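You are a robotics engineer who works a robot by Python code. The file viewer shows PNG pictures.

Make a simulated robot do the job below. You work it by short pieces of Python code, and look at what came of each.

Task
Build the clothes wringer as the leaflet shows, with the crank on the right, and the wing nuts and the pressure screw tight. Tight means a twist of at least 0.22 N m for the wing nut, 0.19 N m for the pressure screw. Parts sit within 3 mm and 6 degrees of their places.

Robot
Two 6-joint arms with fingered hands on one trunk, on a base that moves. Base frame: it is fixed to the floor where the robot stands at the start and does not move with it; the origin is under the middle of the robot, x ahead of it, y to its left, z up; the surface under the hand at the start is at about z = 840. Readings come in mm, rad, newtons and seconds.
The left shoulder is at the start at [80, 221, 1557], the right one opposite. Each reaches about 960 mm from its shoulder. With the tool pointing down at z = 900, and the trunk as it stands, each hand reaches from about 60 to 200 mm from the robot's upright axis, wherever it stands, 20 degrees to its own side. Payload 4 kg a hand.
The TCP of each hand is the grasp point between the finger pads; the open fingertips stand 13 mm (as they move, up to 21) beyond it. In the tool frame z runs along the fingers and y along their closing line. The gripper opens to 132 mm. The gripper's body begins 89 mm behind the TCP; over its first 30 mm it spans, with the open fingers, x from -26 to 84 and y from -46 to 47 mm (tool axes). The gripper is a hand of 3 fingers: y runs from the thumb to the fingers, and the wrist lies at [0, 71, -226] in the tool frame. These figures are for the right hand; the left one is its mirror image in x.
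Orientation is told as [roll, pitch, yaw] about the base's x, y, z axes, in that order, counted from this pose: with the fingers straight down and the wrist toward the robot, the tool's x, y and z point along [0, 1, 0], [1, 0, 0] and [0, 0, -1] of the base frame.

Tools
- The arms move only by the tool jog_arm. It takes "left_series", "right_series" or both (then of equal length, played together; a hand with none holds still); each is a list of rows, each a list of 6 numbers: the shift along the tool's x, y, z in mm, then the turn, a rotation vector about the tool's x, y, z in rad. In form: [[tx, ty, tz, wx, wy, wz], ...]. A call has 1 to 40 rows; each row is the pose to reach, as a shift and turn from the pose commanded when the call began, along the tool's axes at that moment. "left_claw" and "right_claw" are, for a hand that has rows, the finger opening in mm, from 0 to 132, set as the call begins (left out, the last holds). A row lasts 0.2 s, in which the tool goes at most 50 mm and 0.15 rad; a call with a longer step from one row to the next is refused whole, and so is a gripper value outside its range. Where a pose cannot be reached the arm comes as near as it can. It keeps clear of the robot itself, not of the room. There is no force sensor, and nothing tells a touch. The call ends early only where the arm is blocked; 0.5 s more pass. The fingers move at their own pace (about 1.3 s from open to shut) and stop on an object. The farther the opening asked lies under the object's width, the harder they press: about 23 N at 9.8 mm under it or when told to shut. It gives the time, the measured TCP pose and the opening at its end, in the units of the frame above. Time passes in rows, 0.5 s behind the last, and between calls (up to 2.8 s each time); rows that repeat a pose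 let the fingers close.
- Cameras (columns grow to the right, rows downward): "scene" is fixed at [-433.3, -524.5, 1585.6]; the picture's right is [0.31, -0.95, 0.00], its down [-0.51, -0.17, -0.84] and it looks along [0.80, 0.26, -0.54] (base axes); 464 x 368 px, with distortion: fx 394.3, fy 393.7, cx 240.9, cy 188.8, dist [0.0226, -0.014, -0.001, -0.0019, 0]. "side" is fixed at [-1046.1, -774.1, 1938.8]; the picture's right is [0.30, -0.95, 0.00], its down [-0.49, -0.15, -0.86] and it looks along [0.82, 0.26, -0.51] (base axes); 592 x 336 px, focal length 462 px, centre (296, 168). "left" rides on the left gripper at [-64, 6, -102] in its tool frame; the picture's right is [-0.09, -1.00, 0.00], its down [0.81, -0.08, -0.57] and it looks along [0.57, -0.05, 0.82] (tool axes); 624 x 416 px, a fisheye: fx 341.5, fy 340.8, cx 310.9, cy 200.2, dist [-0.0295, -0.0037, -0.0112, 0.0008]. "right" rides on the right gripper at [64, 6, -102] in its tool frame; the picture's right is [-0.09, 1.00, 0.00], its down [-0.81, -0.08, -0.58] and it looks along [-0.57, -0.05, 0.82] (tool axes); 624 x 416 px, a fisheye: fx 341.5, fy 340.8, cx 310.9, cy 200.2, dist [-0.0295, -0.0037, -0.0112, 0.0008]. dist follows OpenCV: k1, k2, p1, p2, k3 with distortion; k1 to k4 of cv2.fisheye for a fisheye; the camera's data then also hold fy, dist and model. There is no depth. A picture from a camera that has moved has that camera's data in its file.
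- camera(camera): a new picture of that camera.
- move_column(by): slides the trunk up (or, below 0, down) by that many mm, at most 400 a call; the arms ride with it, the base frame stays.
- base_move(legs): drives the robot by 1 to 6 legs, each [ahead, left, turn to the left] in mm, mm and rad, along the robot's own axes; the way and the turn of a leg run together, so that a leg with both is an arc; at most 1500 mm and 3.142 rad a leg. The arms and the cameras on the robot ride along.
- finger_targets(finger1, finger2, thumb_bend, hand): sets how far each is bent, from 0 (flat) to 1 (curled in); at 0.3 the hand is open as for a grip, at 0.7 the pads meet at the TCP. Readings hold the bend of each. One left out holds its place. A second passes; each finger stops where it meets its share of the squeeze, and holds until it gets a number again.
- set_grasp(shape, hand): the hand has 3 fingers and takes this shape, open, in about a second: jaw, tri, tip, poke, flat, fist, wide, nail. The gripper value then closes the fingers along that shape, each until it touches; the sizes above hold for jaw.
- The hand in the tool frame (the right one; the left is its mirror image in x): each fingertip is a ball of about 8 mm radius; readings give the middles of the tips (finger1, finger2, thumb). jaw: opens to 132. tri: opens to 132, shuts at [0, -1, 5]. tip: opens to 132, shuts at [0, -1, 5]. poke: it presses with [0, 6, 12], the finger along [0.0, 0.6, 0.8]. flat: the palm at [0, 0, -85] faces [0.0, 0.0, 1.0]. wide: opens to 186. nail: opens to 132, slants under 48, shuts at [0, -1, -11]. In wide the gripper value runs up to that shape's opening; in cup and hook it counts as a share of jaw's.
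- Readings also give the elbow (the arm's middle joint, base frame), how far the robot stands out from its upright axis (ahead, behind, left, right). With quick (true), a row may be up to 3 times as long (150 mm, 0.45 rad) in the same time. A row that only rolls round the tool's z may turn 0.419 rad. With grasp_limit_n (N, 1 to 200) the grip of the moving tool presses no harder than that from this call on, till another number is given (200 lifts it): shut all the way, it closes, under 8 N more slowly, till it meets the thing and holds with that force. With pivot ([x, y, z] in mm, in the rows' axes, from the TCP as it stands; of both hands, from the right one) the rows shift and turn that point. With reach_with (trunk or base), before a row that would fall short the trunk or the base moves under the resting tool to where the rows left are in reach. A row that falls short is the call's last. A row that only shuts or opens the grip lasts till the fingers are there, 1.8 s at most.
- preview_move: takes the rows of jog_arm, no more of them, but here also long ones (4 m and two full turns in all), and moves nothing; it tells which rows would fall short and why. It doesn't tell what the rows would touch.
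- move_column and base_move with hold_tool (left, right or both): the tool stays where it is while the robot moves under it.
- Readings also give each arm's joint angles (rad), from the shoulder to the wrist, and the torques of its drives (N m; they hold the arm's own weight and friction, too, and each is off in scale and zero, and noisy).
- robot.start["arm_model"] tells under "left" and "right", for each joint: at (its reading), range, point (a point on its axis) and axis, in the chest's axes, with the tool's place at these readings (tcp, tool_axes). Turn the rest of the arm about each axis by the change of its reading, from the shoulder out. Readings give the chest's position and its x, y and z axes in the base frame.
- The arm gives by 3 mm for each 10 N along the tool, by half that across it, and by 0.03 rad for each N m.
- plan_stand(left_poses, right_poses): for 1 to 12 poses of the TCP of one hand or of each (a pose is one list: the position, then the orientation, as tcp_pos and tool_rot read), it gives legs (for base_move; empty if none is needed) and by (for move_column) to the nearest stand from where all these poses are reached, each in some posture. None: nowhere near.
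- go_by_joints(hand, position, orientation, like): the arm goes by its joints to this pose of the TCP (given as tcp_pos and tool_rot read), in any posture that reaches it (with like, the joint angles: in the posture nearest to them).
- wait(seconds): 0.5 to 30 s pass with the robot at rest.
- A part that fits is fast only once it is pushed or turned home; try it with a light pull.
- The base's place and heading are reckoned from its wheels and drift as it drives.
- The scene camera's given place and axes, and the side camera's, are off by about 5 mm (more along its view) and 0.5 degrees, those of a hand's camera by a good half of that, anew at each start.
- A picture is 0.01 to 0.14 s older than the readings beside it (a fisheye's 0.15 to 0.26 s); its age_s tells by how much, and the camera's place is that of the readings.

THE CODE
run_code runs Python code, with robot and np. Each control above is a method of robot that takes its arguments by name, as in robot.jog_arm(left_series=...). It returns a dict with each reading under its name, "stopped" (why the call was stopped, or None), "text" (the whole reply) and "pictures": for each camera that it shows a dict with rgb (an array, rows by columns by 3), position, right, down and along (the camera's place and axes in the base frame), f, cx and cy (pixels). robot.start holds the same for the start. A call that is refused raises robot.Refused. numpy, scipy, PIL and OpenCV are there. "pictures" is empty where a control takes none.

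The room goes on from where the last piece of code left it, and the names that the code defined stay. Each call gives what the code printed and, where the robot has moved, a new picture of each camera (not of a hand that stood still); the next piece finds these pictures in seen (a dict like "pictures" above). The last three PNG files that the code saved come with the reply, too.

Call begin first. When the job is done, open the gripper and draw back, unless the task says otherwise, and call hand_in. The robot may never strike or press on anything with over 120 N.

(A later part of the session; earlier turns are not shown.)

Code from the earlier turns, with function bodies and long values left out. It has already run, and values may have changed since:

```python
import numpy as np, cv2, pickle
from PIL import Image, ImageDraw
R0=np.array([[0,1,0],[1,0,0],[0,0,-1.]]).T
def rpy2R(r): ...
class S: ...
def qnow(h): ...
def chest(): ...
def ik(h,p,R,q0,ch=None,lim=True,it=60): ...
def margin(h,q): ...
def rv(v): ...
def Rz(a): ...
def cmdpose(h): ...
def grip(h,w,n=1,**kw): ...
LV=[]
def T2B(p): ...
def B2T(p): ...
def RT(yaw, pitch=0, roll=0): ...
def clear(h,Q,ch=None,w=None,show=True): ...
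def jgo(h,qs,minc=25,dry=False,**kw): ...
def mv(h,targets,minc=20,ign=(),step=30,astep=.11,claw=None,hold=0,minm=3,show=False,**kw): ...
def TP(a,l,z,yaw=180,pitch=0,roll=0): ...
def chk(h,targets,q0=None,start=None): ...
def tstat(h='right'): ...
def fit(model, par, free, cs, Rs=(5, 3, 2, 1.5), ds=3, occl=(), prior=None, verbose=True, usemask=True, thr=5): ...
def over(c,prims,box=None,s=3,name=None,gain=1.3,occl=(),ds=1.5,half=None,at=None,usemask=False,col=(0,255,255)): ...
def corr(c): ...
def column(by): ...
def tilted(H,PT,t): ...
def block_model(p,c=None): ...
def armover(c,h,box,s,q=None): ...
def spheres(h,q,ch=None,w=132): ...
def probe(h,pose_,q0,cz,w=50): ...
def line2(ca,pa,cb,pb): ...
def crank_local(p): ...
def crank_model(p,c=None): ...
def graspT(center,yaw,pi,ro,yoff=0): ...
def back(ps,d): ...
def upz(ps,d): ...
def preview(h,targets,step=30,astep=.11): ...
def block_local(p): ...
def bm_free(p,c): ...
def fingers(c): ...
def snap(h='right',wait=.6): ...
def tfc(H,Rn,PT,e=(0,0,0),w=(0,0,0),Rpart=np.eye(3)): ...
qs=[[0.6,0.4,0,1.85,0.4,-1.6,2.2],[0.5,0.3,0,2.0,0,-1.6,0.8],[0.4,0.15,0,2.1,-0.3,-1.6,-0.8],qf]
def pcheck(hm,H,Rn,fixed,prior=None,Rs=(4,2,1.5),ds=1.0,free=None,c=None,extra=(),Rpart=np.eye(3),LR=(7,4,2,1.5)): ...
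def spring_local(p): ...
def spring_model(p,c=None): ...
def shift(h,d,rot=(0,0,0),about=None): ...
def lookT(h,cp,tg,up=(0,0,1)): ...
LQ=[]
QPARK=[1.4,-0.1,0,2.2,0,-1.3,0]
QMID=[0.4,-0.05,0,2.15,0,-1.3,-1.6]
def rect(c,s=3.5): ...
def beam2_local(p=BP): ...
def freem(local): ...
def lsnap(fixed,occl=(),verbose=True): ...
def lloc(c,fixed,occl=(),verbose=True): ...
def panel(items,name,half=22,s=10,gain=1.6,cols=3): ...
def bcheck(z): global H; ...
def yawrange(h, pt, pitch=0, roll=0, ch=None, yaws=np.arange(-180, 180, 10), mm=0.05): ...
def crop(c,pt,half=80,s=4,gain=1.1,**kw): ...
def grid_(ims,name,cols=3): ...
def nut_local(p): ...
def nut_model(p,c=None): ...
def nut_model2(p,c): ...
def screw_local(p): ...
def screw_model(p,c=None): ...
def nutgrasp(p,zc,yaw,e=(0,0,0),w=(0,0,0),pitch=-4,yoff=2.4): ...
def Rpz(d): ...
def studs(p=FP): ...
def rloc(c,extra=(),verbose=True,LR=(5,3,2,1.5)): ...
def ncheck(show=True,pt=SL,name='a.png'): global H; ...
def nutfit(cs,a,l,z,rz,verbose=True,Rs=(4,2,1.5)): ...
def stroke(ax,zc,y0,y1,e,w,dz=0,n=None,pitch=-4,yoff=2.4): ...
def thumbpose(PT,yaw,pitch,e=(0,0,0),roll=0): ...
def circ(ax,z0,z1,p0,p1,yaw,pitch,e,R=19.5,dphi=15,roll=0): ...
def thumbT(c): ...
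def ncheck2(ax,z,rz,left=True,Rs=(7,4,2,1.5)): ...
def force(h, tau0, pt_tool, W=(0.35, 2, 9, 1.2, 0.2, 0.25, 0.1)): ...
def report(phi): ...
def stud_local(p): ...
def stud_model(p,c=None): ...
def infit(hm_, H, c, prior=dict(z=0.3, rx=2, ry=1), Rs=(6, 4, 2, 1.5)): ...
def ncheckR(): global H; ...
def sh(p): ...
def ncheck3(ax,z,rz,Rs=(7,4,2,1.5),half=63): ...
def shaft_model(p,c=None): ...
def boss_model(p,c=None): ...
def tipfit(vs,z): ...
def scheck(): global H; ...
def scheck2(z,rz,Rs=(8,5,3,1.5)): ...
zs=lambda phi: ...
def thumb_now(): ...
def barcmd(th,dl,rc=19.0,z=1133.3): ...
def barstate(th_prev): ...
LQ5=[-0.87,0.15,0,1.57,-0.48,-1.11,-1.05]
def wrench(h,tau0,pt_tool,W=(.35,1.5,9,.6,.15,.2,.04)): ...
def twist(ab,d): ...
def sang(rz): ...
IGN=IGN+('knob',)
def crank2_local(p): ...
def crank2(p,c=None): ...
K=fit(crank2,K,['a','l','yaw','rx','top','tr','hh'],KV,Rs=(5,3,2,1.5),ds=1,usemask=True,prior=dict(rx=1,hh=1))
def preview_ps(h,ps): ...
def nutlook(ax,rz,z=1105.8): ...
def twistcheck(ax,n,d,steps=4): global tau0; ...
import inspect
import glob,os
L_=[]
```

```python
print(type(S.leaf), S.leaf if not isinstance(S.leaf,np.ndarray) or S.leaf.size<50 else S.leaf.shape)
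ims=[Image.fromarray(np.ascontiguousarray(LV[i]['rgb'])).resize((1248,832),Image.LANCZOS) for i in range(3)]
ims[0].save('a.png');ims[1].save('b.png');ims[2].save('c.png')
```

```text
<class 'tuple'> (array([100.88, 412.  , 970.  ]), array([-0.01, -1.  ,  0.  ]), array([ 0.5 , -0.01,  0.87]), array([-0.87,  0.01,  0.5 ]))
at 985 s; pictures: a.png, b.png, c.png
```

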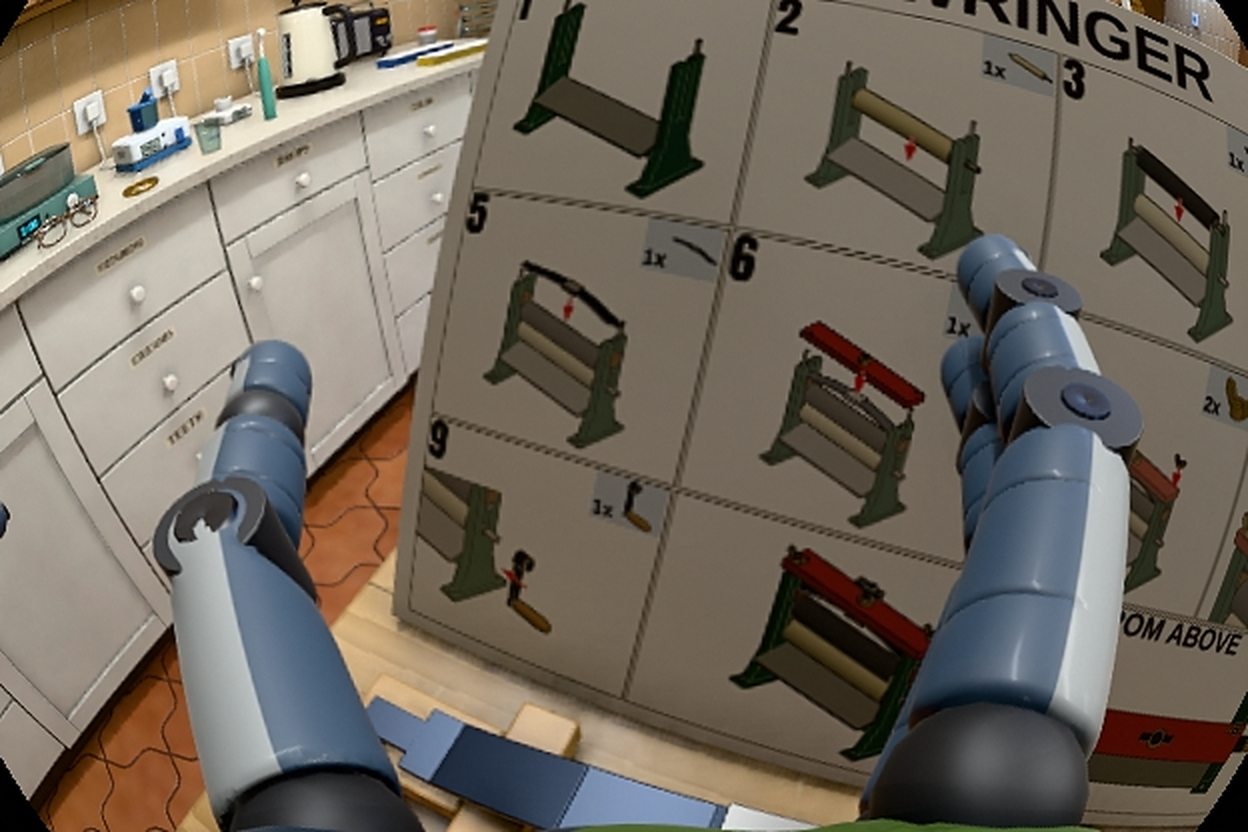

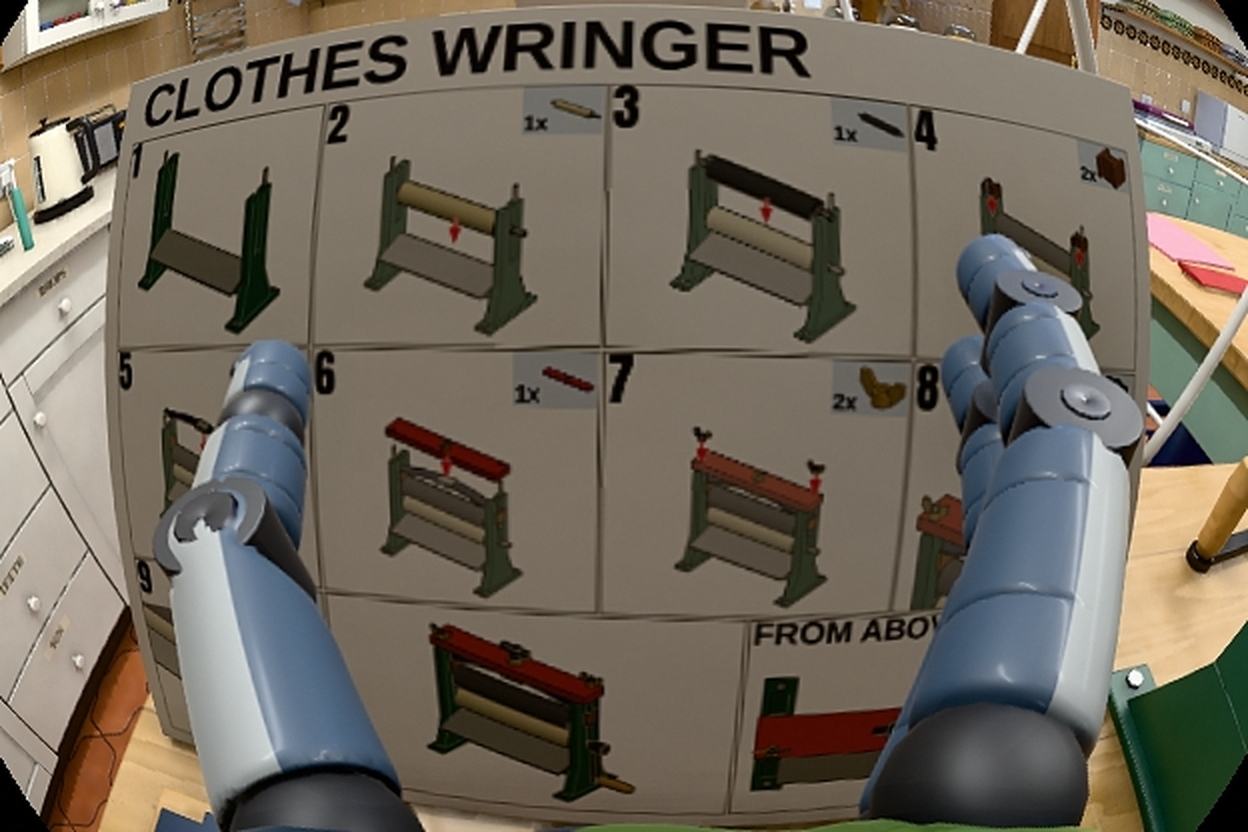

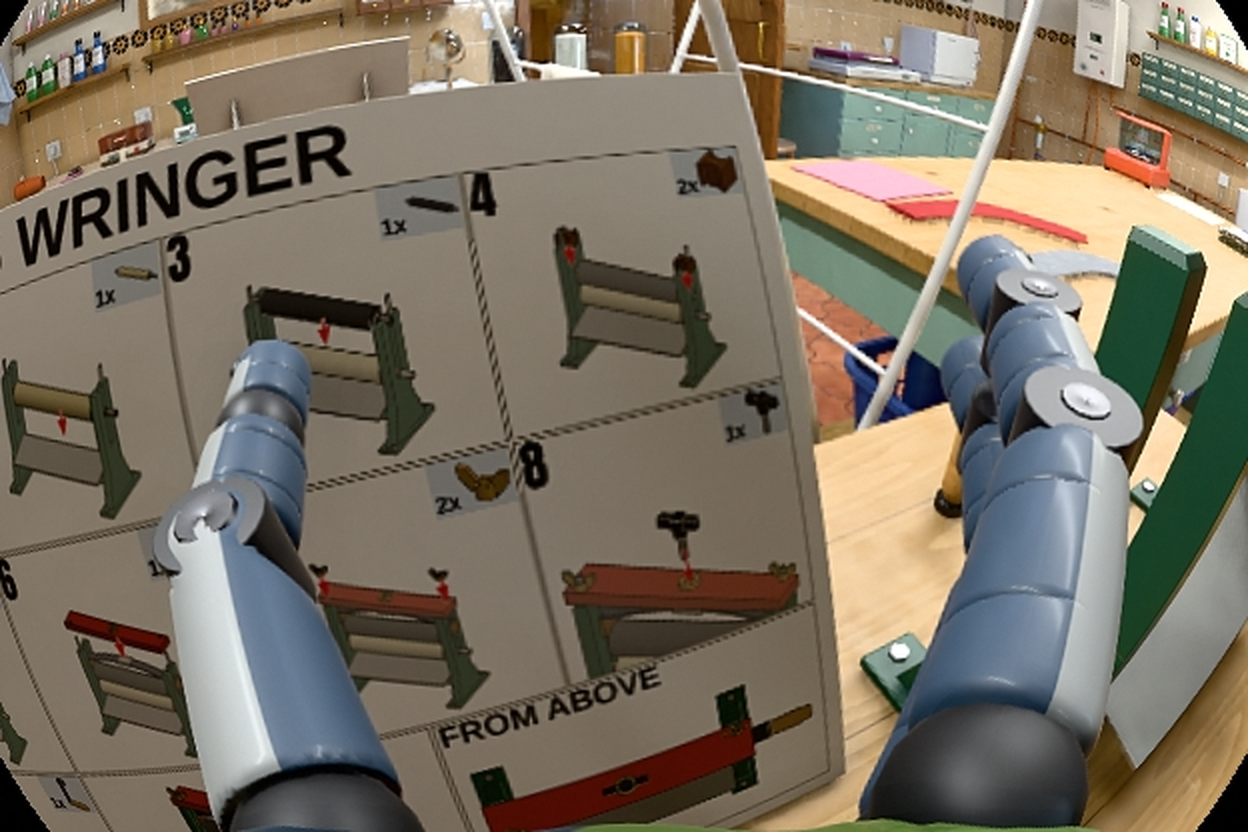

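```python
print(robot.start['arm_model']['right'] if False else '')
am=robot.start['arm_model']['right']
print([np.round(j['range'],2).tolist() for j in (am['joints'] if 'joints' in am else am)] if True else '')
print(chest()[0], B2T(chest()[0]))
def crankpose(yaw,beta,piv):
    # crank frame (R,origin) in T with the boss rim on the table at piv; beta = hub lifted
    R=Rz(yaw)@rv(np.radians([-beta,0,0])); o=np.array(piv,float)-R@np.array([0,90+11.5,0]); return R,o
RC=np.array([[0,1,0],[1,0,0],[0,0,-1.]])  # columns: tool axes in the crank frame
def toolforcrank(R,o,zg=16,yoff=2.2,tilt=0):
    Rt=R@RC@rv(np.radians([0,tilt,0])); c_=o+R@np.array([0,0,zg]); p=c_-Rt[:,2]*4.3-Rt[:,1]*yoff
    return T2B(p),Rz(S.TH)@Rt
R0=Rz(K['yaw']); o0=np.array([K['a'],K['l'],839.3]); piv=o0+R0@np.array([0,101.5,0]); print(piv)
p_,R_=toolforcrank(R0,o0); print(B2T(p_), np.round(R_-RT(K['yaw']),3))
Rf,of=crankpose(-180,90,[0,0,0]); print(np.round(Rf,2),of)
qs=np.array([0.95,-0.12,0,2.13,0.6,-1.8,1.95])
for cz in (1578,1500,1420,1340):
    print('chest',cz)
    ch=(np.r_[chest()[0][:2],cz],chest()[1]); q=qs.copy()
    seq=[(K['yaw'],0),(-150,10),(-180,20),(-180,40),(-180,60),(-180,80)]
    PS=[toolforcrank(*crankpose(y,b,piv)) for y,b in seq]+[toolforcrank(Rf,np.array([-100,-230,975])),toolforcrank(Rf,np.array([0,-210,969.5])),toolforcrank(Rf,np.array([0,-165,969.5]))]
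    for p,R in PS:
        r_=ik('right',p,R,q,ch); q=r_[0] if isinstance(r_,tuple) else r_
        print(np.round(B2T(p)),np.round(q,2),np.round(r_[1:],3) if isinstance(r_,tuple) else '')
```

```text
Traceback (most recent call last):
  File "code188", line 3, in <module>
    print([np.round(j['range'],2).tolist() for j in (am['joints'] if 'joints' in am else am)] if True else '')
                    ~^^^^^^^^^
TypeError: string indices must be integers, not 'str'
at 985 s; pictures: none, as the robot has not moved
```

```python
print({k:(np.round(v['range'],2).tolist() if isinstance(v,dict) and 'range' in v else None) for k,v in am.items()})
print(chest()[0], B2T(chest()[0]))
def crankpose(yaw,beta,piv):
    # crank frame (R,origin) in T with the boss rim on the table at piv; beta = hub lifted
    R=Rz(yaw)@rv(np.radians([-beta,0,0])); o=np.array(piv,float)-R@np.array([0,90+11.5,0]); return R,o
RC=np.array([[0,1,0],[1,0,0],[0,0,-1.]])  # columns: tool axes in the crank frame
def toolforcrank(R,o,zg=16,yoff=2.2,tilt=0):
    Rt=R@RC@rv(np.radians([0,tilt,0])); c_=o+R@np.array([0,0,zg]); p=c_-Rt[:,2]*4.3-Rt[:,1]*yoff
    return T2B(p),Rz(S.TH)@Rt
R0=Rz(K['yaw']); o0=np.array([K['a'],K['l'],839.3]); piv=o0+R0@np.array([0,101.5,0]); print(piv)
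p_,R_=toolforcrank(R0,o0); print(B2T(p_), np.round(R_-RT(K['yaw']),3))
Rf,of=crankpose(-180,90,[0,0,0]); print(np.round(Rf,2),of)
qs=np.array([0.95,-0.12,0,2.13,0.6,-1.8,1.95])
for cz in (1578,1500,1420,1340):
    print('chest',cz)
    ch=(np.r_[chest()[0][:2],cz],chest()[1]); q=qs.copy()
    seq=[(K['yaw'],0),(-150,10),(-180,20),(-180,40),(-180,60),(-180,80)]
    PS=[toolforcrank(*crankpose(y,b,piv)) for y,b in seq]+[toolforcrank(Rf,np.array([-100,-230,975])),toolforcrank(Rf,np.array([0,-210,969.5])),toolforcrank(Rf,np.array([0,-165,969.5]))]
    for p,R in PS:
        r_=ik('right',p,R,q,ch); q=r_[0] if isinstance(r_,tuple) else r_
        print(np.round(B2T(p)),np.round(q,2),np.round(r_[1:],3) if isinstance(r_,tuple) else '')
```

```text
{'at': None, 'range': None, 'point': None, 'axis': None, 'slides': None, 'tcp': None, 'tool_axes': None}
[ -77.5 -167.5 1580.2] [-619.     73.36 1580.2 ]
[-147.79 -267.96  839.3 ]
[-232.08 -211.36  859.6 ] [[ 0.58  0.17  0.  ]
 [-1.83 -0.54  0.  ]
 [ 0.    0.   -2.  ]]
[[-1.  0.  0.]
 [-0. -0. -1.]
 [ 0. -1.  0.]] [ -0.    0.  101.5]
chest 1578
[-232. -211.  860.] [ 1.13 -0.27  0.    1.59  0.69 -1.48  1.29] [0. 0.]
[-194. -183.  877.] [ 1.   -0.24  0.    1.61  0.73 -1.25  1.89] [0.01 0.  ]
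[-146. -180.  893.] [ 0.97 -0.2   0.    1.59  0.73 -1.02  2.43] [0.01 0.  ]
[-146. -203.  920.] [ 1.2  -0.04  0.    1.4   0.97 -1.34  2.39] [0.01 0.  ]
[-146. -235.  937.] [ 1.34  0.2   0.    0.97  1.15 -1.56  2.36] [0.01 0.  ]
[-146. -270.  943.] [ 1.42  0.58  0.    0.17  1.24 -1.68  2.17] [45.14  0.02]
[ -98. -250.  975.] [ 1.31  0.59  0.    0.17  1.4  -1.72  2.32] [60.42  0.02]
[   2. -230.  970.] [ 1.14  0.63  0.    0.17  1.54 -1.59  2.38] [97.11  0.01]
[   2. -185.  970.] [ 1.08  0.61  0.    0.17  1.6  -1.54  2.35] [77.6   0.01]
chest 1500
[-232. -211.  860.] [ 1.13 -0.32  0.    1.87  0.69 -1.65  1.43] [0.01 0.  ]
[-194. -183.  877.] [ 1.   -0.29  0.    1.88  0.7  -1.42  2.04] [0.01 0.  ]
[-146. -180.  893.] [ 0.97 -0.24  0.    1.86  0.65 -1.19  2.59] [0.01 0.  ]
[-146. -203.  920.] [ 1.2  -0.08  0.    1.68  0.94 -1.48  2.58] [0.01 0.  ]
[-146. -235.  937.] [ 1.34  0.11  0.    1.34  1.16 -1.67  2.61] [0. 0.]
[-146. -270.  943.] [ 1.42  0.37  0.    0.75  1.31 -1.78  2.53] [0. 0.]
[ -98. -250.  975.] [ 1.31  0.47  0.    0.57  1.46 -1.75  2.6 ] [0. 0.]
[   2. -230.  970.] [ 1.14  0.51  0.    0.57  1.55 -1.6   2.65] [29.6  0. ]
[   2. -185.  970.] [ 1.08  0.51  0.    0.52  1.59 -1.54  2.6 ] [10.01  0.  ]
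chest 1420
[-232. -211.  860.] [ 1.13 -0.33  0.    2.1   0.72 -1.83  1.59] [0. 0.]
[-194. -183.  877.] [ 1.   -0.28  0.    2.11  0.69 -1.6   2.19] [0.01 0.  ]
[-146. -180.  893.] [ 0.97 -0.23  0.    2.08  0.61 -1.38  2.74] [0. 0.]
[-146. -203.  920.] [ 1.2  -0.08  0.    1.9   0.93 -1.62  2.77] [0. 0.]
[-146. -235.  937.] [ 1.34  0.08  0.    1.6   1.19 -1.76  2.83] [0. 0.]
[-146. -270.  943.] [ 1.42  0.25  0.    1.18  1.39 -1.85  2.85] [0. 0.]
[ -98. -250.  975.] [ 1.31  0.3   0.    1.09  1.53 -1.78  2.96] [0.01 0.  ]
[   2. -230.  970.] [ 1.14  0.52  0.    0.74  1.56 -1.6   2.82] [0.01 0.  ]
[   2. -185.  970.] [ 1.08  0.39  0.    0.93  1.58 -1.54  2.9 ] [0. 0.]
chest 1340
[-232. -211.  860.] [ 1.13 -0.28  0.    2.3   0.78 -2.01  1.77] [0.88 0.  ]
[-194. -183.  877.] [ 1.   -0.22  0.    2.3   0.71 -1.8   2.36] [0.01 0.  ]
[-146. -180.  893.] [ 0.97 -0.16  0.    2.26  0.6  -1.59  2.88] [0. 0.]
[-146. -203.  920.] [ 1.2  -0.02  0.    2.08  0.96 -1.76  2.96] [0. 0.]
[-146. -235.  937.] [ 1.34  0.1   0.    1.81  1.24 -1.84  3.  ] [4.54 0.05]
[-146. -270.  943.] [ 1.42  0.22  0.    1.46  1.46 -1.89  3.  ] [8.98 0.1 ]
[ -98. -250.  975.] [ 1.31  0.27  0.    1.38  1.59 -1.78  3.  ] [19.48  0.21]
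[   2. -230.  970.] [ 1.14  0.43  0.    1.12  1.57 -1.61  3.  ] [10.77  0.12]
[   2. -185.  970.] [ 1.08  0.34  0.    1.26  1.57 -1.54  3.  ] [15.01  0.17]
at 985 s; pictures: none, as the robot has not moved
```

```python
import types,dis
def gl(co):
    s={i.argval for i in dis.get_instructions(co) if i.opname=='LOAD_GLOBAL'}
    for c_ in co.co_consts:
        if isinstance(c_,types.CodeType): s|=gl(c_)
    return s
used={}
for k_,v_ in list(globals().items()):
    if isinstance(v_,types.FunctionType) and v_.__globals__ is globals():
        for g_ in gl(v_.__code__):
            if g_ in globals() and not isinstance(globals()[g_],(types.FunctionType,types.ModuleType,type)): used.setdefault(g_,[]).append(k_)
for k_,v_ in used.items(): print(k_,v_[:6])
```

```text
R0 ['rpy2R', 'R2rpy', 'RT']
AM ['fkc', 'ik', 'margin']
robot ['cam', 'play', 'column', 'preview', '_snap', 'preview_ps']
CAMR ['lookpose']
CAMP ['lookpose']
HANDPTS ['handpts']
sift ['feats']
C ['triT']
Rn ['tilted', 'bcheck', 'ncheck', 'ncheckR', 'scheck']
FM ['rcheck']
Rb ['bm_free']
ey ['rect']
ex ['rect']
p0 ['rect']
H ['bcheck', 'ncheck', 'ncheckR', 'scheck']
FMS ['bcheck']
BEAM ['rloc', 'nutfit', 'ncheck3', 'scheck2', 'sang', 'nutlook']
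FMB ['ncheck', 'ncheck2', 'scheck', 'scheck2']
TH ['thumbpose', 'report', 'barstate']
tau0 ['report', 'barstate', 'sang', 'twistcheck']
AXR ['ncheckR']
ST ['ncheckR', 'ncheck3']
BF ['tipfit', 'scheck', 'scheck2']
YW ['barcmd']
IGN ['twist', 'twistcheck']
sF ['nutlook']
RC ['toolforcrank']
at 985 s; pictures: none, as the robot has not moved
```

```python
R0=np.array([[0,1,0],[1,0,0],[0,0,-1.]])
print(np.round(rpy2R(S.r['right_tool_rot'] if 'right_tool_rot' in S.r else [0,0,0]),2)); print(np.round(cmdpose('right')[1],2))
print([k for k in S.r if k not in('text','pictures')])
print(np.round(am['range'],2).tolist())
Rk=Rz(K['yaw']); print(np.abs(toolforcrank(Rk,o0)[1]-RT(K['yaw'])).max())
def evalpath(cz,tilt,dxy=(0,0),show=True):
    ch=(np.r_[chest()[0][:2]+dxy,cz],chest()[1]); q=np.array([0.95,-0.12,0,2.13,0.6,-1.8,1.95])
    seq=[(K['yaw'],0),(-150,10),(-180,20),(-180,50),(-180,80)]
    PS=[toolforcrank(*crankpose(y,b,piv),tilt=tilt) for y,b in seq]+[toolforcrank(Rf,np.array(x),tilt=tilt) for x in ([-100,-230,975],[0,-210,969.5],[0,-165,969.5])]
    for p,R in PS:
        r_=ik('right',p,R,q,ch); q=r_[0]
        print(np.round(B2T(p)),np.round(q,2),np.round(r_[1:],3))
for cz,tl in ((1450,0),(1450,20),(1450,-20)):
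    print(cz,tl); evalpath(cz,tl)
```

```text
[[ 0.87 -0.49 -0.03]
 [-0.49 -0.87 -0.06]
 [ 0.    0.07 -1.  ]]
[[ 0.87 -0.49 -0.03]
 [-0.49 -0.87 -0.06]
 [ 0.    0.07 -1.  ]]
['stopped', 'clock', 'left_tcp_pos', 'left_tool_rot', 'left_width', 'left_shape', 'left_bend', 'left_fingertips', 'left_joint angles', 'left_joint torques', 'left_elbow', 'right_tcp_pos', 'right_tool_rot', 'right_width', 'right_shape', 'right_bend', 'right_fingertips', 'right_joint angles', 'right_joint torques', 'right_elbow', 'trunk travel left (down, up)', 'robot x, y, heading', 'stands out', 'chest position', 'chest axes', 'arm_model', 'right hand out of reach, approached as far as the arm can', "right joints allow a turn about the tool's z of", 'taken', 'left hand out of reach, approached as far as the arm can', "left joints allow a turn about the tool's z of"]
[[-1.87, 1.87], [-1.15, 2.16], [0.0, 0.0], [0.03, 2.57], [-2.86, 2.86], [-2.01, 2.01], [-3.0, 3.0]]
3.3306690738754696e-16
1450 0
[-232. -211.  860.] [ 1.13 -0.33  0.    2.02  0.7  -1.76  1.53] [0. 0.]
[-194. -183.  877.] [ 1.   -0.29  0.    2.03  0.69 -1.53  2.14] [0.01 0.  ]
[-146. -180.  893.] [ 0.97 -0.24  0.    2.    0.62 -1.31  2.68] [0.01 0.  ]
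[-146. -218.  930.] [ 1.28 -0.    0.    1.68  1.06 -1.66  2.73] [0.01 0.  ]
[-146. -270.  943.] [ 1.42  0.28  0.    1.05  1.36 -1.83  2.74] [0. 0.]
[ -98. -250.  975.] [ 1.31  0.34  0.    0.94  1.51 -1.77  2.85] [0. 0.]
[   2. -230.  970.] [ 1.14  0.62  0.    0.45  1.55 -1.6   2.64] [0. 0.]
[   2. -185.  970.] [ 1.08  0.45  0.    0.75  1.58 -1.54  2.77] [0.01 0.  ]
1450 20
[-233. -211.  859.] [ 1.2  -0.54  0.    2.11  0.76 -1.46  1.17] [0. 0.]
[-195. -182.  877.] [ 0.83 -0.48  0.    2.16  0.5  -1.16  2.05] [0. 0.]
[-146. -178.  893.] [ 0.71 -0.32  0.    2.11  0.22 -1.12  2.81] [0. 0.]
[-146. -217.  931.] [ 1.16 -0.11  0.    1.95  0.8  -1.54  2.69] [0. 0.]
[-146. -270.  944.] [ 1.38  0.16  0.    1.44  1.17 -1.77  2.73] [0.02 0.  ]
[ -98. -250.  976.] [ 1.3   0.24  0.    1.33  1.3  -1.72  2.86] [0. 0.]
[   2. -230.  971.] [ 1.12  0.41  0.    1.05  1.31 -1.53  2.81] [0. 0.]
[   2. -185.  971.] [ 1.05  0.32  0.    1.19  1.31 -1.47  2.88] [0. 0.]
1450 -20
[-231. -212.  859.] [ 1.1  -0.12  0.    1.8   0.73 -1.99  1.78] [0. 0.]
[-193. -185.  876.] [ 1.1  -0.11  0.    1.78  0.85 -1.77  2.26] [0. 0.]
[-146. -181.  892.] [ 1.15 -0.13  0.    1.79  0.93 -1.48  2.66] [0. 0.]
[-146. -219.  929.] [ 1.34  0.1   0.    1.36  1.28 -1.74  2.75] [0.02 0.  ]
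[-146. -270.  941.] [ 1.42  0.51  0.    0.41  1.49 -1.89  2.61] [0. 0.]
[ -98. -250.  974.] [ 1.3   0.64  0.    0.12  1.64 -1.87  2.59] [4.04 0.  ]
[   2. -230.  968.] [ 1.12  0.69  0.    0.12  1.79 -1.75  2.63] [55.52  0.02]
[   2. -185.  968.] [ 1.05  0.67  0.    0.12  1.83 -1.71  2.59] [34.86  0.01]
at 985 s; pictures: none, as the robot has not moved
```

```python
route=[TP(-15,120,1185,-100,-6),TP(0,0,1190,-122,-6),TP(-10,-120,1185,-130,-6),TP(-120,-200,1165,-128,-8),TP(-200,-215,1090,-123,-4)]
print(chk('right',route))
preview('right',route)
```

```text
[ -15.  120. 1185.] [ 0.03  0.38  0.    1.82  0.51 -1.82  2.35] lim 18 nutL 34
[   0.    0. 1190.] [ 0.27  0.32  0.    1.94  0.46 -1.82  2.48] lim 18 knob 31
[ -10. -120. 1185.] [ 0.54  0.27  0.    1.98  0.51 -1.87  2.39] lim 13 knob 29
[-120. -200. 1165.] [ 0.79  0.05  0.    2.21  0.6  -2.02  2.18] lim -1 postR 35
[-200. -215. 1090.] [ 1.01 -0.21  0.    2.23  0.68 -1.95  1.83] lim 1 postR 72
None
every row is in reach
at 985 s; pictures: scene, side
```

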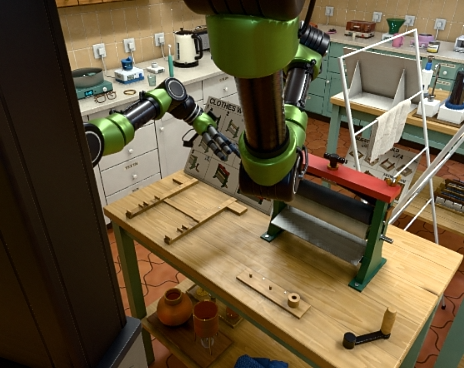

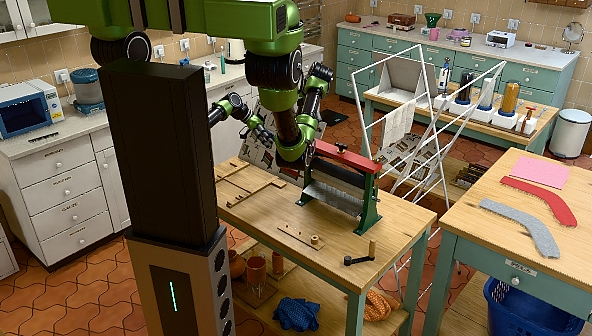

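```python
for pi,ro in ((-14,0),(0,0),(-8,10),(-8,-10)):
    print(pi,ro); chk('right',[TP(-15,120,1185,-100,-6),TP(-10,-120,1185,-130,-6),TP(-120,-210,1160,-128,pi,ro),TP(-200,-215,1080,-123,pi,ro)])
```

```text
-14 0
[ -15.  120. 1185.] [ 0.03  0.38  0.    1.82  0.51 -1.82  2.35] lim 18 nutL 34
[ -10. -120. 1185.] [ 0.54  0.27  0.    1.98  0.51 -1.87  2.39] lim 13 knob 26
[-120. -210. 1160.] [ 0.75  0.08  0.    2.18  0.49 -2.05  2.16] lim -4 postR 32
[-200. -215. 1080.] [ 0.87 -0.21  0.    2.22  0.48 -1.91  1.87] lim -1 postR 63
0 0
[ -15.  120. 1185.] [ 0.03  0.38  0.    1.82  0.51 -1.82  2.35] lim 18 nutL 34
[ -10. -120. 1185.] [ 0.54  0.27  0.    1.98  0.51 -1.87  2.39] lim 13 knob 26
[-120. -210. 1160.] [ 0.91  0.03  0.    2.2   0.76 -1.97  2.13] lim 3 postR 34
[-200. -215. 1080.] [ 1.07 -0.22  0.    2.2   0.75 -1.93  1.78] lim 4 postR 75
-8 10
[ -15.  120. 1185.] [ 0.03  0.38  0.    1.82  0.51 -1.82  2.35] lim 18 nutL 34
[ -10. -120. 1185.] [ 0.54  0.27  0.    1.98  0.51 -1.87  2.39] lim 13 knob 26
[-120. -210. 1160.] [ 0.79 -0.05  0.    2.3   0.52 -1.89  2.03] lim 11 postR 33
[-200. -215. 1080.] [ 0.95 -0.33  0.    2.3   0.57 -1.76  1.69] lim 15 postR 72
-8 -10
[ -15.  120. 1185.] [ 0.03  0.38  0.    1.82  0.51 -1.82  2.35] lim 18 nutL 34
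[ -10. -120. 1185.] [ 0.54  0.27  0.    1.98  0.51 -1.87  2.39] lim 13 knob 26
[-120. -210. 1160.] [ 0.85  0.14  0.    2.08  0.69 -2.11  2.27] lim -10 postR 33
[-200. -215. 1080.] [ 0.96 -0.11  0.    2.11  0.64 -2.04  1.96] lim -8 postR 64
at 985 s; pictures: none, as the robot has not moved
```

```python
route=[TP(-15,120,1185,-100,-6),TP(0,0,1190,-122,-6),TP(-10,-120,1188,-130,-6),TP(-130,-215,1165,-128,-8,10),TP(-215,-215,1060,-123,-4,8)]
mv('right',route,minc=20)
tstat('right'); print(S.r['stopped'])
```

```text
right t=990 T [-216.51 -213.1  1055.5 ] err [-1.51  1.9  -4.5 ] [-0.11 -0.16 -0.33] w 29.3 q [ 1.06 -0.38  0.    2.25  0.65 -1.74  1.6 ] tau [ 1.5   1.46  2.1   9.12  0.86  0.57 -0.1 ]
None
at 990 s; pictures: scene, right, side
```

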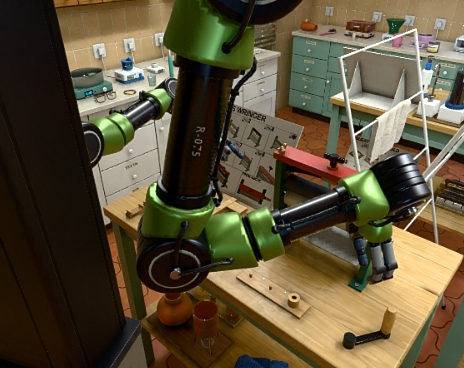

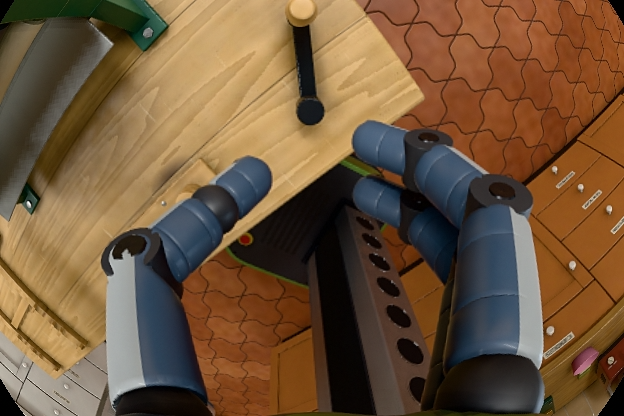

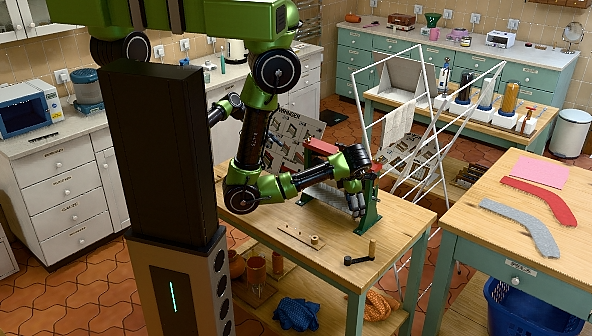

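```python
print(np.round(QMID,2),np.round(QPARK,2),[np.round(x,2).tolist() for x in LQ], np.round(LQ5,2))
CH=(np.r_[chest()[0][:2],1460.],chest()[1])
print(np.round(robot.start['arm_model']['left']['range'],2).tolist())
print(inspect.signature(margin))
for cp in ([-230,-90,1000],[-200,-110,1010],[-250,-60,990],[-200,-60,1060]):
    tg=np.array([0,-185,960.]); d=tg-np.array(cp); d/=np.linalg.norm(d); u0=np.array([0,0,1.])-d*d[2]; u0/=np.linalg.norm(u0)
    for ang in range(0,360,30):
        up=rv(d*np.radians(ang))@u0; p,R=lookT('left',cp,tg,up)
        r_=ik('left',p,R,np.array(LQ5,float),CH)
        if r_[1]<1 and r_[2]<.01:
            print(cp,ang,np.round(B2T(p)),np.round(r_[0],2),np.round(margin('left',r_[0]),2),clear('left',[r_[0]],CH,132,False))
```

```text
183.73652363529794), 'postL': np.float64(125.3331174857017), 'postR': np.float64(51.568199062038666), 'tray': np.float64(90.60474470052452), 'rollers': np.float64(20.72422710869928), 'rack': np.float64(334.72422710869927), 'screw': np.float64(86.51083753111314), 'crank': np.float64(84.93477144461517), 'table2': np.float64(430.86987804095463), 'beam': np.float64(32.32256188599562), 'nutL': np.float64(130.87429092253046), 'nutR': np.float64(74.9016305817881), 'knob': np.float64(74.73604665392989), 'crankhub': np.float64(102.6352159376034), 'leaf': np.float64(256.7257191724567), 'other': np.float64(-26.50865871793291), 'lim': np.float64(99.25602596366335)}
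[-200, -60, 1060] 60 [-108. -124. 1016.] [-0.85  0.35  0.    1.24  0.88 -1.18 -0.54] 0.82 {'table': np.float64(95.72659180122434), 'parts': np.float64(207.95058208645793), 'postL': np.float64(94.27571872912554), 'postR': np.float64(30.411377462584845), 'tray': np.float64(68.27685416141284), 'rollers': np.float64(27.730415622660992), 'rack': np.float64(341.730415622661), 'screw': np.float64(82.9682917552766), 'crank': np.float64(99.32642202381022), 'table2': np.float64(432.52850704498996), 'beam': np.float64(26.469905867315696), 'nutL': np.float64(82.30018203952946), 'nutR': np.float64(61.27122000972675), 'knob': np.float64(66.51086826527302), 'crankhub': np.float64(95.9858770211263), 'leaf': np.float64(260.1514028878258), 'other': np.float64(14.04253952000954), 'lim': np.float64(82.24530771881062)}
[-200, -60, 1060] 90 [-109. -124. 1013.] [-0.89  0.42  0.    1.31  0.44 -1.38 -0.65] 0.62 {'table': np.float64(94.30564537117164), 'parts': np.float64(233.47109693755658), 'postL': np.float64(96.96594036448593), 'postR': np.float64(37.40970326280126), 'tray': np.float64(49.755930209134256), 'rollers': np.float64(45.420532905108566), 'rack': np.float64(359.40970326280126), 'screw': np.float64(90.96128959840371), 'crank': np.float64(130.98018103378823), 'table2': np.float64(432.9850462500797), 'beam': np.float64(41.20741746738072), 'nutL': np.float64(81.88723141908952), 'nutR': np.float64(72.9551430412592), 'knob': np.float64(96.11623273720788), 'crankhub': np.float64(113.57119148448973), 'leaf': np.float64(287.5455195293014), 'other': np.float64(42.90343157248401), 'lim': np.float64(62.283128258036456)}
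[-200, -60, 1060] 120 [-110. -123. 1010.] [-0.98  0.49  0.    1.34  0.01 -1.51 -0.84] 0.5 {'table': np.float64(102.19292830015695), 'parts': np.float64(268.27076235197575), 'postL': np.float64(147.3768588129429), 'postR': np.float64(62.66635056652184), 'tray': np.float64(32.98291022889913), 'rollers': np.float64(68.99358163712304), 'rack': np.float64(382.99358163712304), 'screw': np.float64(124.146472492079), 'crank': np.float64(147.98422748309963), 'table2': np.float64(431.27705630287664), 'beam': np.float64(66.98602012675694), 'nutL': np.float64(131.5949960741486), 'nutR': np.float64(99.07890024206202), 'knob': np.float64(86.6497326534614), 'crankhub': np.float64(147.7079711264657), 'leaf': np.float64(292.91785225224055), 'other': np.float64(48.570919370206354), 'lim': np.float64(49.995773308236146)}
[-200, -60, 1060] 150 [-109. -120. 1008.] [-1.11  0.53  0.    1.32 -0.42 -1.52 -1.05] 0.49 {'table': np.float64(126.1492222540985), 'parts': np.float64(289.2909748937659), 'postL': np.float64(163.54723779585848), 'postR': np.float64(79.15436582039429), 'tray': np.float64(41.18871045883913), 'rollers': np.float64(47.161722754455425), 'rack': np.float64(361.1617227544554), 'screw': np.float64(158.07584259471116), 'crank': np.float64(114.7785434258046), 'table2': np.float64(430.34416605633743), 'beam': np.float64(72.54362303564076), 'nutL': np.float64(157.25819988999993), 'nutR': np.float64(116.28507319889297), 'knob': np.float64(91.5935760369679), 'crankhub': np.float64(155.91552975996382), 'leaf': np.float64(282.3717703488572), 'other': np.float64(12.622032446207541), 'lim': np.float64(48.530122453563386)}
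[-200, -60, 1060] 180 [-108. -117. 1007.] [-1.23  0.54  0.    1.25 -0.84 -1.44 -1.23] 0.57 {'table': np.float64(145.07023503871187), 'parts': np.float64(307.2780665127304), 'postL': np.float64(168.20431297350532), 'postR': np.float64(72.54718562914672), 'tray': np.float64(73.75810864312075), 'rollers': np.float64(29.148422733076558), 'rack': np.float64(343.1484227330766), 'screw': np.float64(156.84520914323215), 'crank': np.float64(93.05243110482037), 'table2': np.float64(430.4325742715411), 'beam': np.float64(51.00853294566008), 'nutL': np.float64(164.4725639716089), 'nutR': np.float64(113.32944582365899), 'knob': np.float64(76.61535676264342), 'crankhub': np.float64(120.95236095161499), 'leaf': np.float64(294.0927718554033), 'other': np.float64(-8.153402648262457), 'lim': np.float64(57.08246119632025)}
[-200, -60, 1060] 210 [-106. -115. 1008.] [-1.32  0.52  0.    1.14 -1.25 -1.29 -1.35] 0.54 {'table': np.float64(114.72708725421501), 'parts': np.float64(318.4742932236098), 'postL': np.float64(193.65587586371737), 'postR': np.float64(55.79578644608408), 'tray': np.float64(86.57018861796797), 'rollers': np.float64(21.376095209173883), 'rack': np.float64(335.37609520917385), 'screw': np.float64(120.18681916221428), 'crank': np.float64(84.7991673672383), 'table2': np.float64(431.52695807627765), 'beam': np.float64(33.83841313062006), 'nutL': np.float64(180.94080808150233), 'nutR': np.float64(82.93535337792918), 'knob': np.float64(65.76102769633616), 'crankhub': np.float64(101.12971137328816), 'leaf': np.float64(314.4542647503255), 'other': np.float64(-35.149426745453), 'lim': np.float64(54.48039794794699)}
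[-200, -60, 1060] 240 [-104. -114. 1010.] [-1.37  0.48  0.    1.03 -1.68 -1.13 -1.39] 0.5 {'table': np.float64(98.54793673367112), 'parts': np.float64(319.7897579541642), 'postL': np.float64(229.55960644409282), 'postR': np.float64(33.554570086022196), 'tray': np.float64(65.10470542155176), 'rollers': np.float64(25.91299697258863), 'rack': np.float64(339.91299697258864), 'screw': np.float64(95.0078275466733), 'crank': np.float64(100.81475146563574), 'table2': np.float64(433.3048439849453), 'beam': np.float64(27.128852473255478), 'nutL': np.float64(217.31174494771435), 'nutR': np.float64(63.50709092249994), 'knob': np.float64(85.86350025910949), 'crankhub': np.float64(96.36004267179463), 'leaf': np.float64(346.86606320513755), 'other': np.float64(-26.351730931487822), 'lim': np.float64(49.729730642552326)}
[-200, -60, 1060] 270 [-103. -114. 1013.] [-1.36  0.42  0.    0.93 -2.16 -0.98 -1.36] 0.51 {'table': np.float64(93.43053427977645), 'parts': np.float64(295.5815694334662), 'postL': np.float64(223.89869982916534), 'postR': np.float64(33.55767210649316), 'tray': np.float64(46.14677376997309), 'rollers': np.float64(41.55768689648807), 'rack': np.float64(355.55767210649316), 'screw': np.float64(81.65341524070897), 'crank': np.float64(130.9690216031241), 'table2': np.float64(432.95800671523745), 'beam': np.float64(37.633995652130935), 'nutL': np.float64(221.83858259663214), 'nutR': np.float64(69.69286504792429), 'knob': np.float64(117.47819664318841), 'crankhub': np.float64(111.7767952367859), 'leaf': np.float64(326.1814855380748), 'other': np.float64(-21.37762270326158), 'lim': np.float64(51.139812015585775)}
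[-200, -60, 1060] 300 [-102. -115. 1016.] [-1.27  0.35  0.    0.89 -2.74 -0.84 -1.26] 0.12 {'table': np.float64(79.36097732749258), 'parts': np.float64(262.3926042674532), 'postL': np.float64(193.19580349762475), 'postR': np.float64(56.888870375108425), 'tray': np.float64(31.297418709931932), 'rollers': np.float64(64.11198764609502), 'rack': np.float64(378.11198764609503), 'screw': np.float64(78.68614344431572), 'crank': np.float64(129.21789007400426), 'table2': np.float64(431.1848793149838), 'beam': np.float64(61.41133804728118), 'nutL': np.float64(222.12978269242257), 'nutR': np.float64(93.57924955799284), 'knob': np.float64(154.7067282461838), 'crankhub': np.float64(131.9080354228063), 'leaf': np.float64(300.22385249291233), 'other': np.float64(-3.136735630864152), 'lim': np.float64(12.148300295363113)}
at 990 s; pictures: none, as the robot has not moved
```

```python
def cl3(h,Q,ch=None,w=None,skip=()):
    d=clear(h,Q,ch,w,False); return [(k,int(v)) for k,v in sorted(d.items(),key=lambda x:x[1]) if k not in skip][:4]
def lookq(cp,tg,ang,ch,q0):
    cp=np.array(cp,float); tg=np.array(tg,float); d=tg-cp; d/=np.linalg.norm(d); u0=np.array([0,0,1.])-d*d[2]; u0/=np.linalg.norm(u0)
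    p,R=lookT('left',cp,tg,rv(d*np.radians(ang))@u0); r_=ik('left',p,R,np.array(q0,float),ch); return r_[0],r_[1],(p,R)
print(np.round(qnow('left'),2))
for ang in (120,150,180):
    q,e_,_=lookq([-290,60,1030],[0,-185,960],ang,CH,LQ5); print(ang,np.round(q,2),round(e_,1),cl3('left',[q],CH,132),cl3('left',[q],None,132))
print(cl3('right',[qnow('right')],CH,60,skip=()))
QW=lookq([-290,60,1030],[0,-185,960],150,CH,LQ5)[0]
jgo('left',[LQ[3],LQ[4],LQ5,QW],dry=True)
```

```text
[-0.14  0.33  0.    1.34  0.66 -1.19 -2.55]
120 [-0.84  0.05  0.    1.84  0.16 -1.38 -1.12] 0.0 [('lim', 63), ('other', 79), ('screw', 89), ('table', 94)] [('lim', 63), ('other', 79), ('beam', 144), ('rollers', 147)]
150 [-1.01  0.04  0.    1.91 -0.32 -1.33 -1.22] 0.0 [('lim', 65), ('other', 67), ('tray', 90), ('table', 120)] [('lim', 65), ('other', 67), ('beam', 121), ('nutL', 126)]
180 [-1.19  0.01  0.    1.88 -0.82 -1.23 -1.27] 0.0 [('other', 56), ('lim', 67), ('tray', 101), ('screw', 108)] [('other', 56), ('lim', 67), ('beam', 110), ('rollers', 123)]
[('lim', 26), ('crank', 48), ('crankhub', 55), ('table', 81)]
{'table': 157, 'parts': 147, 'postL': 32, 'postR': 132, 'tray': 98, 'rollers': 28, 'rack': 319, 'screw': 203, 'crank': 262, 'table2': 531, 'beam': 46, 'nutL': 48, 'nutR': 144, 'knob': 93, 'crankhub': 270, 'leaf': 145, 'other': 67, 'lim': 51}
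at 990 s; pictures: none, as the robot has not moved
```

```python
QW=lookq([-290,90,1030],[0,-185,960],150,CH,LQ5)[0]
jgo('left',[LQ[3],LQ[4],LQ5,QW])
print(S.r['stopped']); 
grip('right',50)
column(-120)
print(S.r['stopped'],chest()[0]); tstat('right'); tstat('left')
```

```text
{'table': 157, 'parts': 147, 'postL': 32, 'postR': 132, 'tray': 98, 'rollers': 28, 'rack': 319, 'screw': 203, 'crank': 266, 'table2': 531, 'beam': 46, 'nutL': 48, 'nutR': 144, 'knob': 93, 'crankhub': 270, 'leaf': 145, 'other': 88, 'lim': 51}
None
width 49.1 bend [0.55, 0.55, 0.55]
chest [-80.8, -169.6, 1460.7]
None [ -80.8 -169.6 1460.7]
right t=999 T [-216.69 -214.7   936.5 ] err [-1.69  0.3  -3.5 ] [-0.05 -0.06 -0.34] w 49.0 q [ 1.06 -0.37  0.    2.25  0.65 -1.75  1.61] tau [ 2.2   1.48  2.4   9.52  0.97  0.47 -0.17]
left t=999 T [-204.2     5.55 1004.1 ] err [ 2.47 -1.28 -1.81] [ 0.14 -0.18  0.13] w 132.1 q [-0.95 -0.01  0.    1.96 -0.25 -1.29 -1.33] tau [-0.4   8.84  0.96  9.02 -0.25  0.48  0.11]
at 999 s; pictures: scene, right, left, side
```

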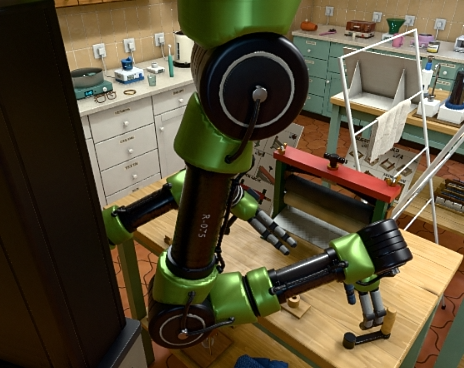

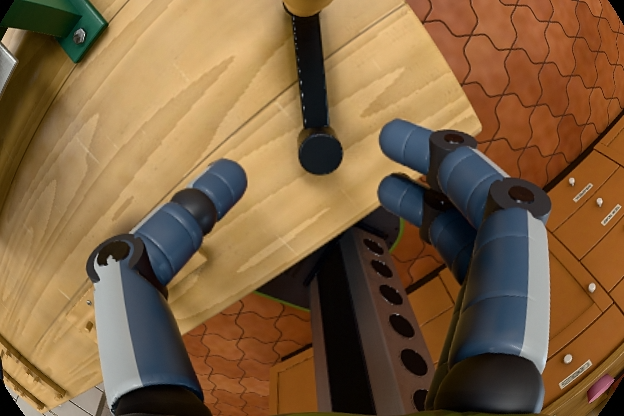

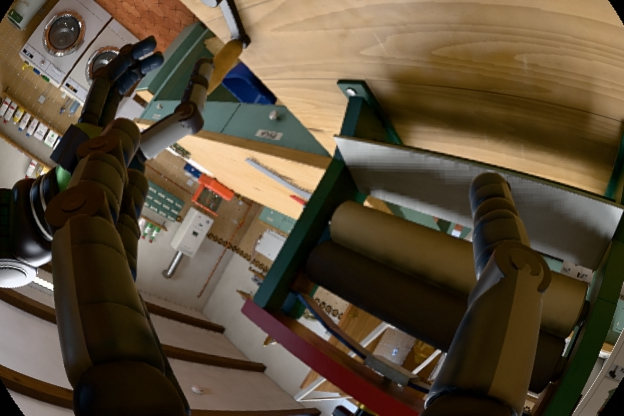

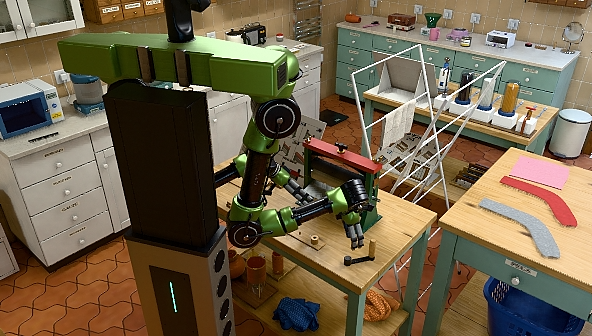

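```python
TILT=8; ZG=17
G0=toolforcrank(Rk,o0,zg=ZG,tilt=TILT)
chk('right',[upz(G0,35),G0])
mv('right',[upz(G0,35)],ign=('crank','crankhub'),step=15)
tstat('right')
c=corr(snap('right'))
K2=dict(K); K2=fit(crank2,K2,['a','l','yaw'],[c],Rs=(8,5,3,2),ds=1,occl=fingers(c),usemask=False)
print(K2 if isinstance(K2,dict) else K2[0])
over(c,crank2(K2 if isinstance(K2,dict) else K2[0]),box=(200,0,440,260),s=4,name='a.png')
```

```text
[-232.58 -211.04  895.56] [ 1.14 -0.42  0.    2.15  0.71 -1.69  1.46] lim 29 crankhub 17
[-232.58 -211.04  860.56] [ 1.14 -0.42  0.    2.05  0.71 -1.61  1.39] lim 35 crankhub -16
right t=1001 T [-234.41 -209.51  891.2 ] err [-1.83  1.53 -4.36] [ 0.19 -0.02 -0.54] w 49.0 q [ 1.16 -0.43  0.    2.15  0.72 -1.69  1.44] tau [ 2.13  0.13  2.58  9.53  1.15  0.4  -0.14]
n 200 med 0.48 a=-233.53(0.05) l=-213.00(0.04) yaw=-123.63(0.06)
{'a': -233.53326862336272, 'l': -213.003347763306, 'z': 839.3, 'yaw': -123.63040350082615, 'hh': 25.89028106068839, 'hr': 12.857293434611128, 'aw': 7.018487569403359, 'a0': -0.8761019455859516, 'a1': 8.119877071164318, 'L': 90.0774426946774, 'er': 11.541144356538897, 'top': 81.92543002825356, 'gr': 11.131907411697997, 'rx': 0.43188485897474305, 'ry': 0, 'eh': 1, 'tr': 8.177863884585351}
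at 1001 s; pictures: scene, right, side, a.png
```

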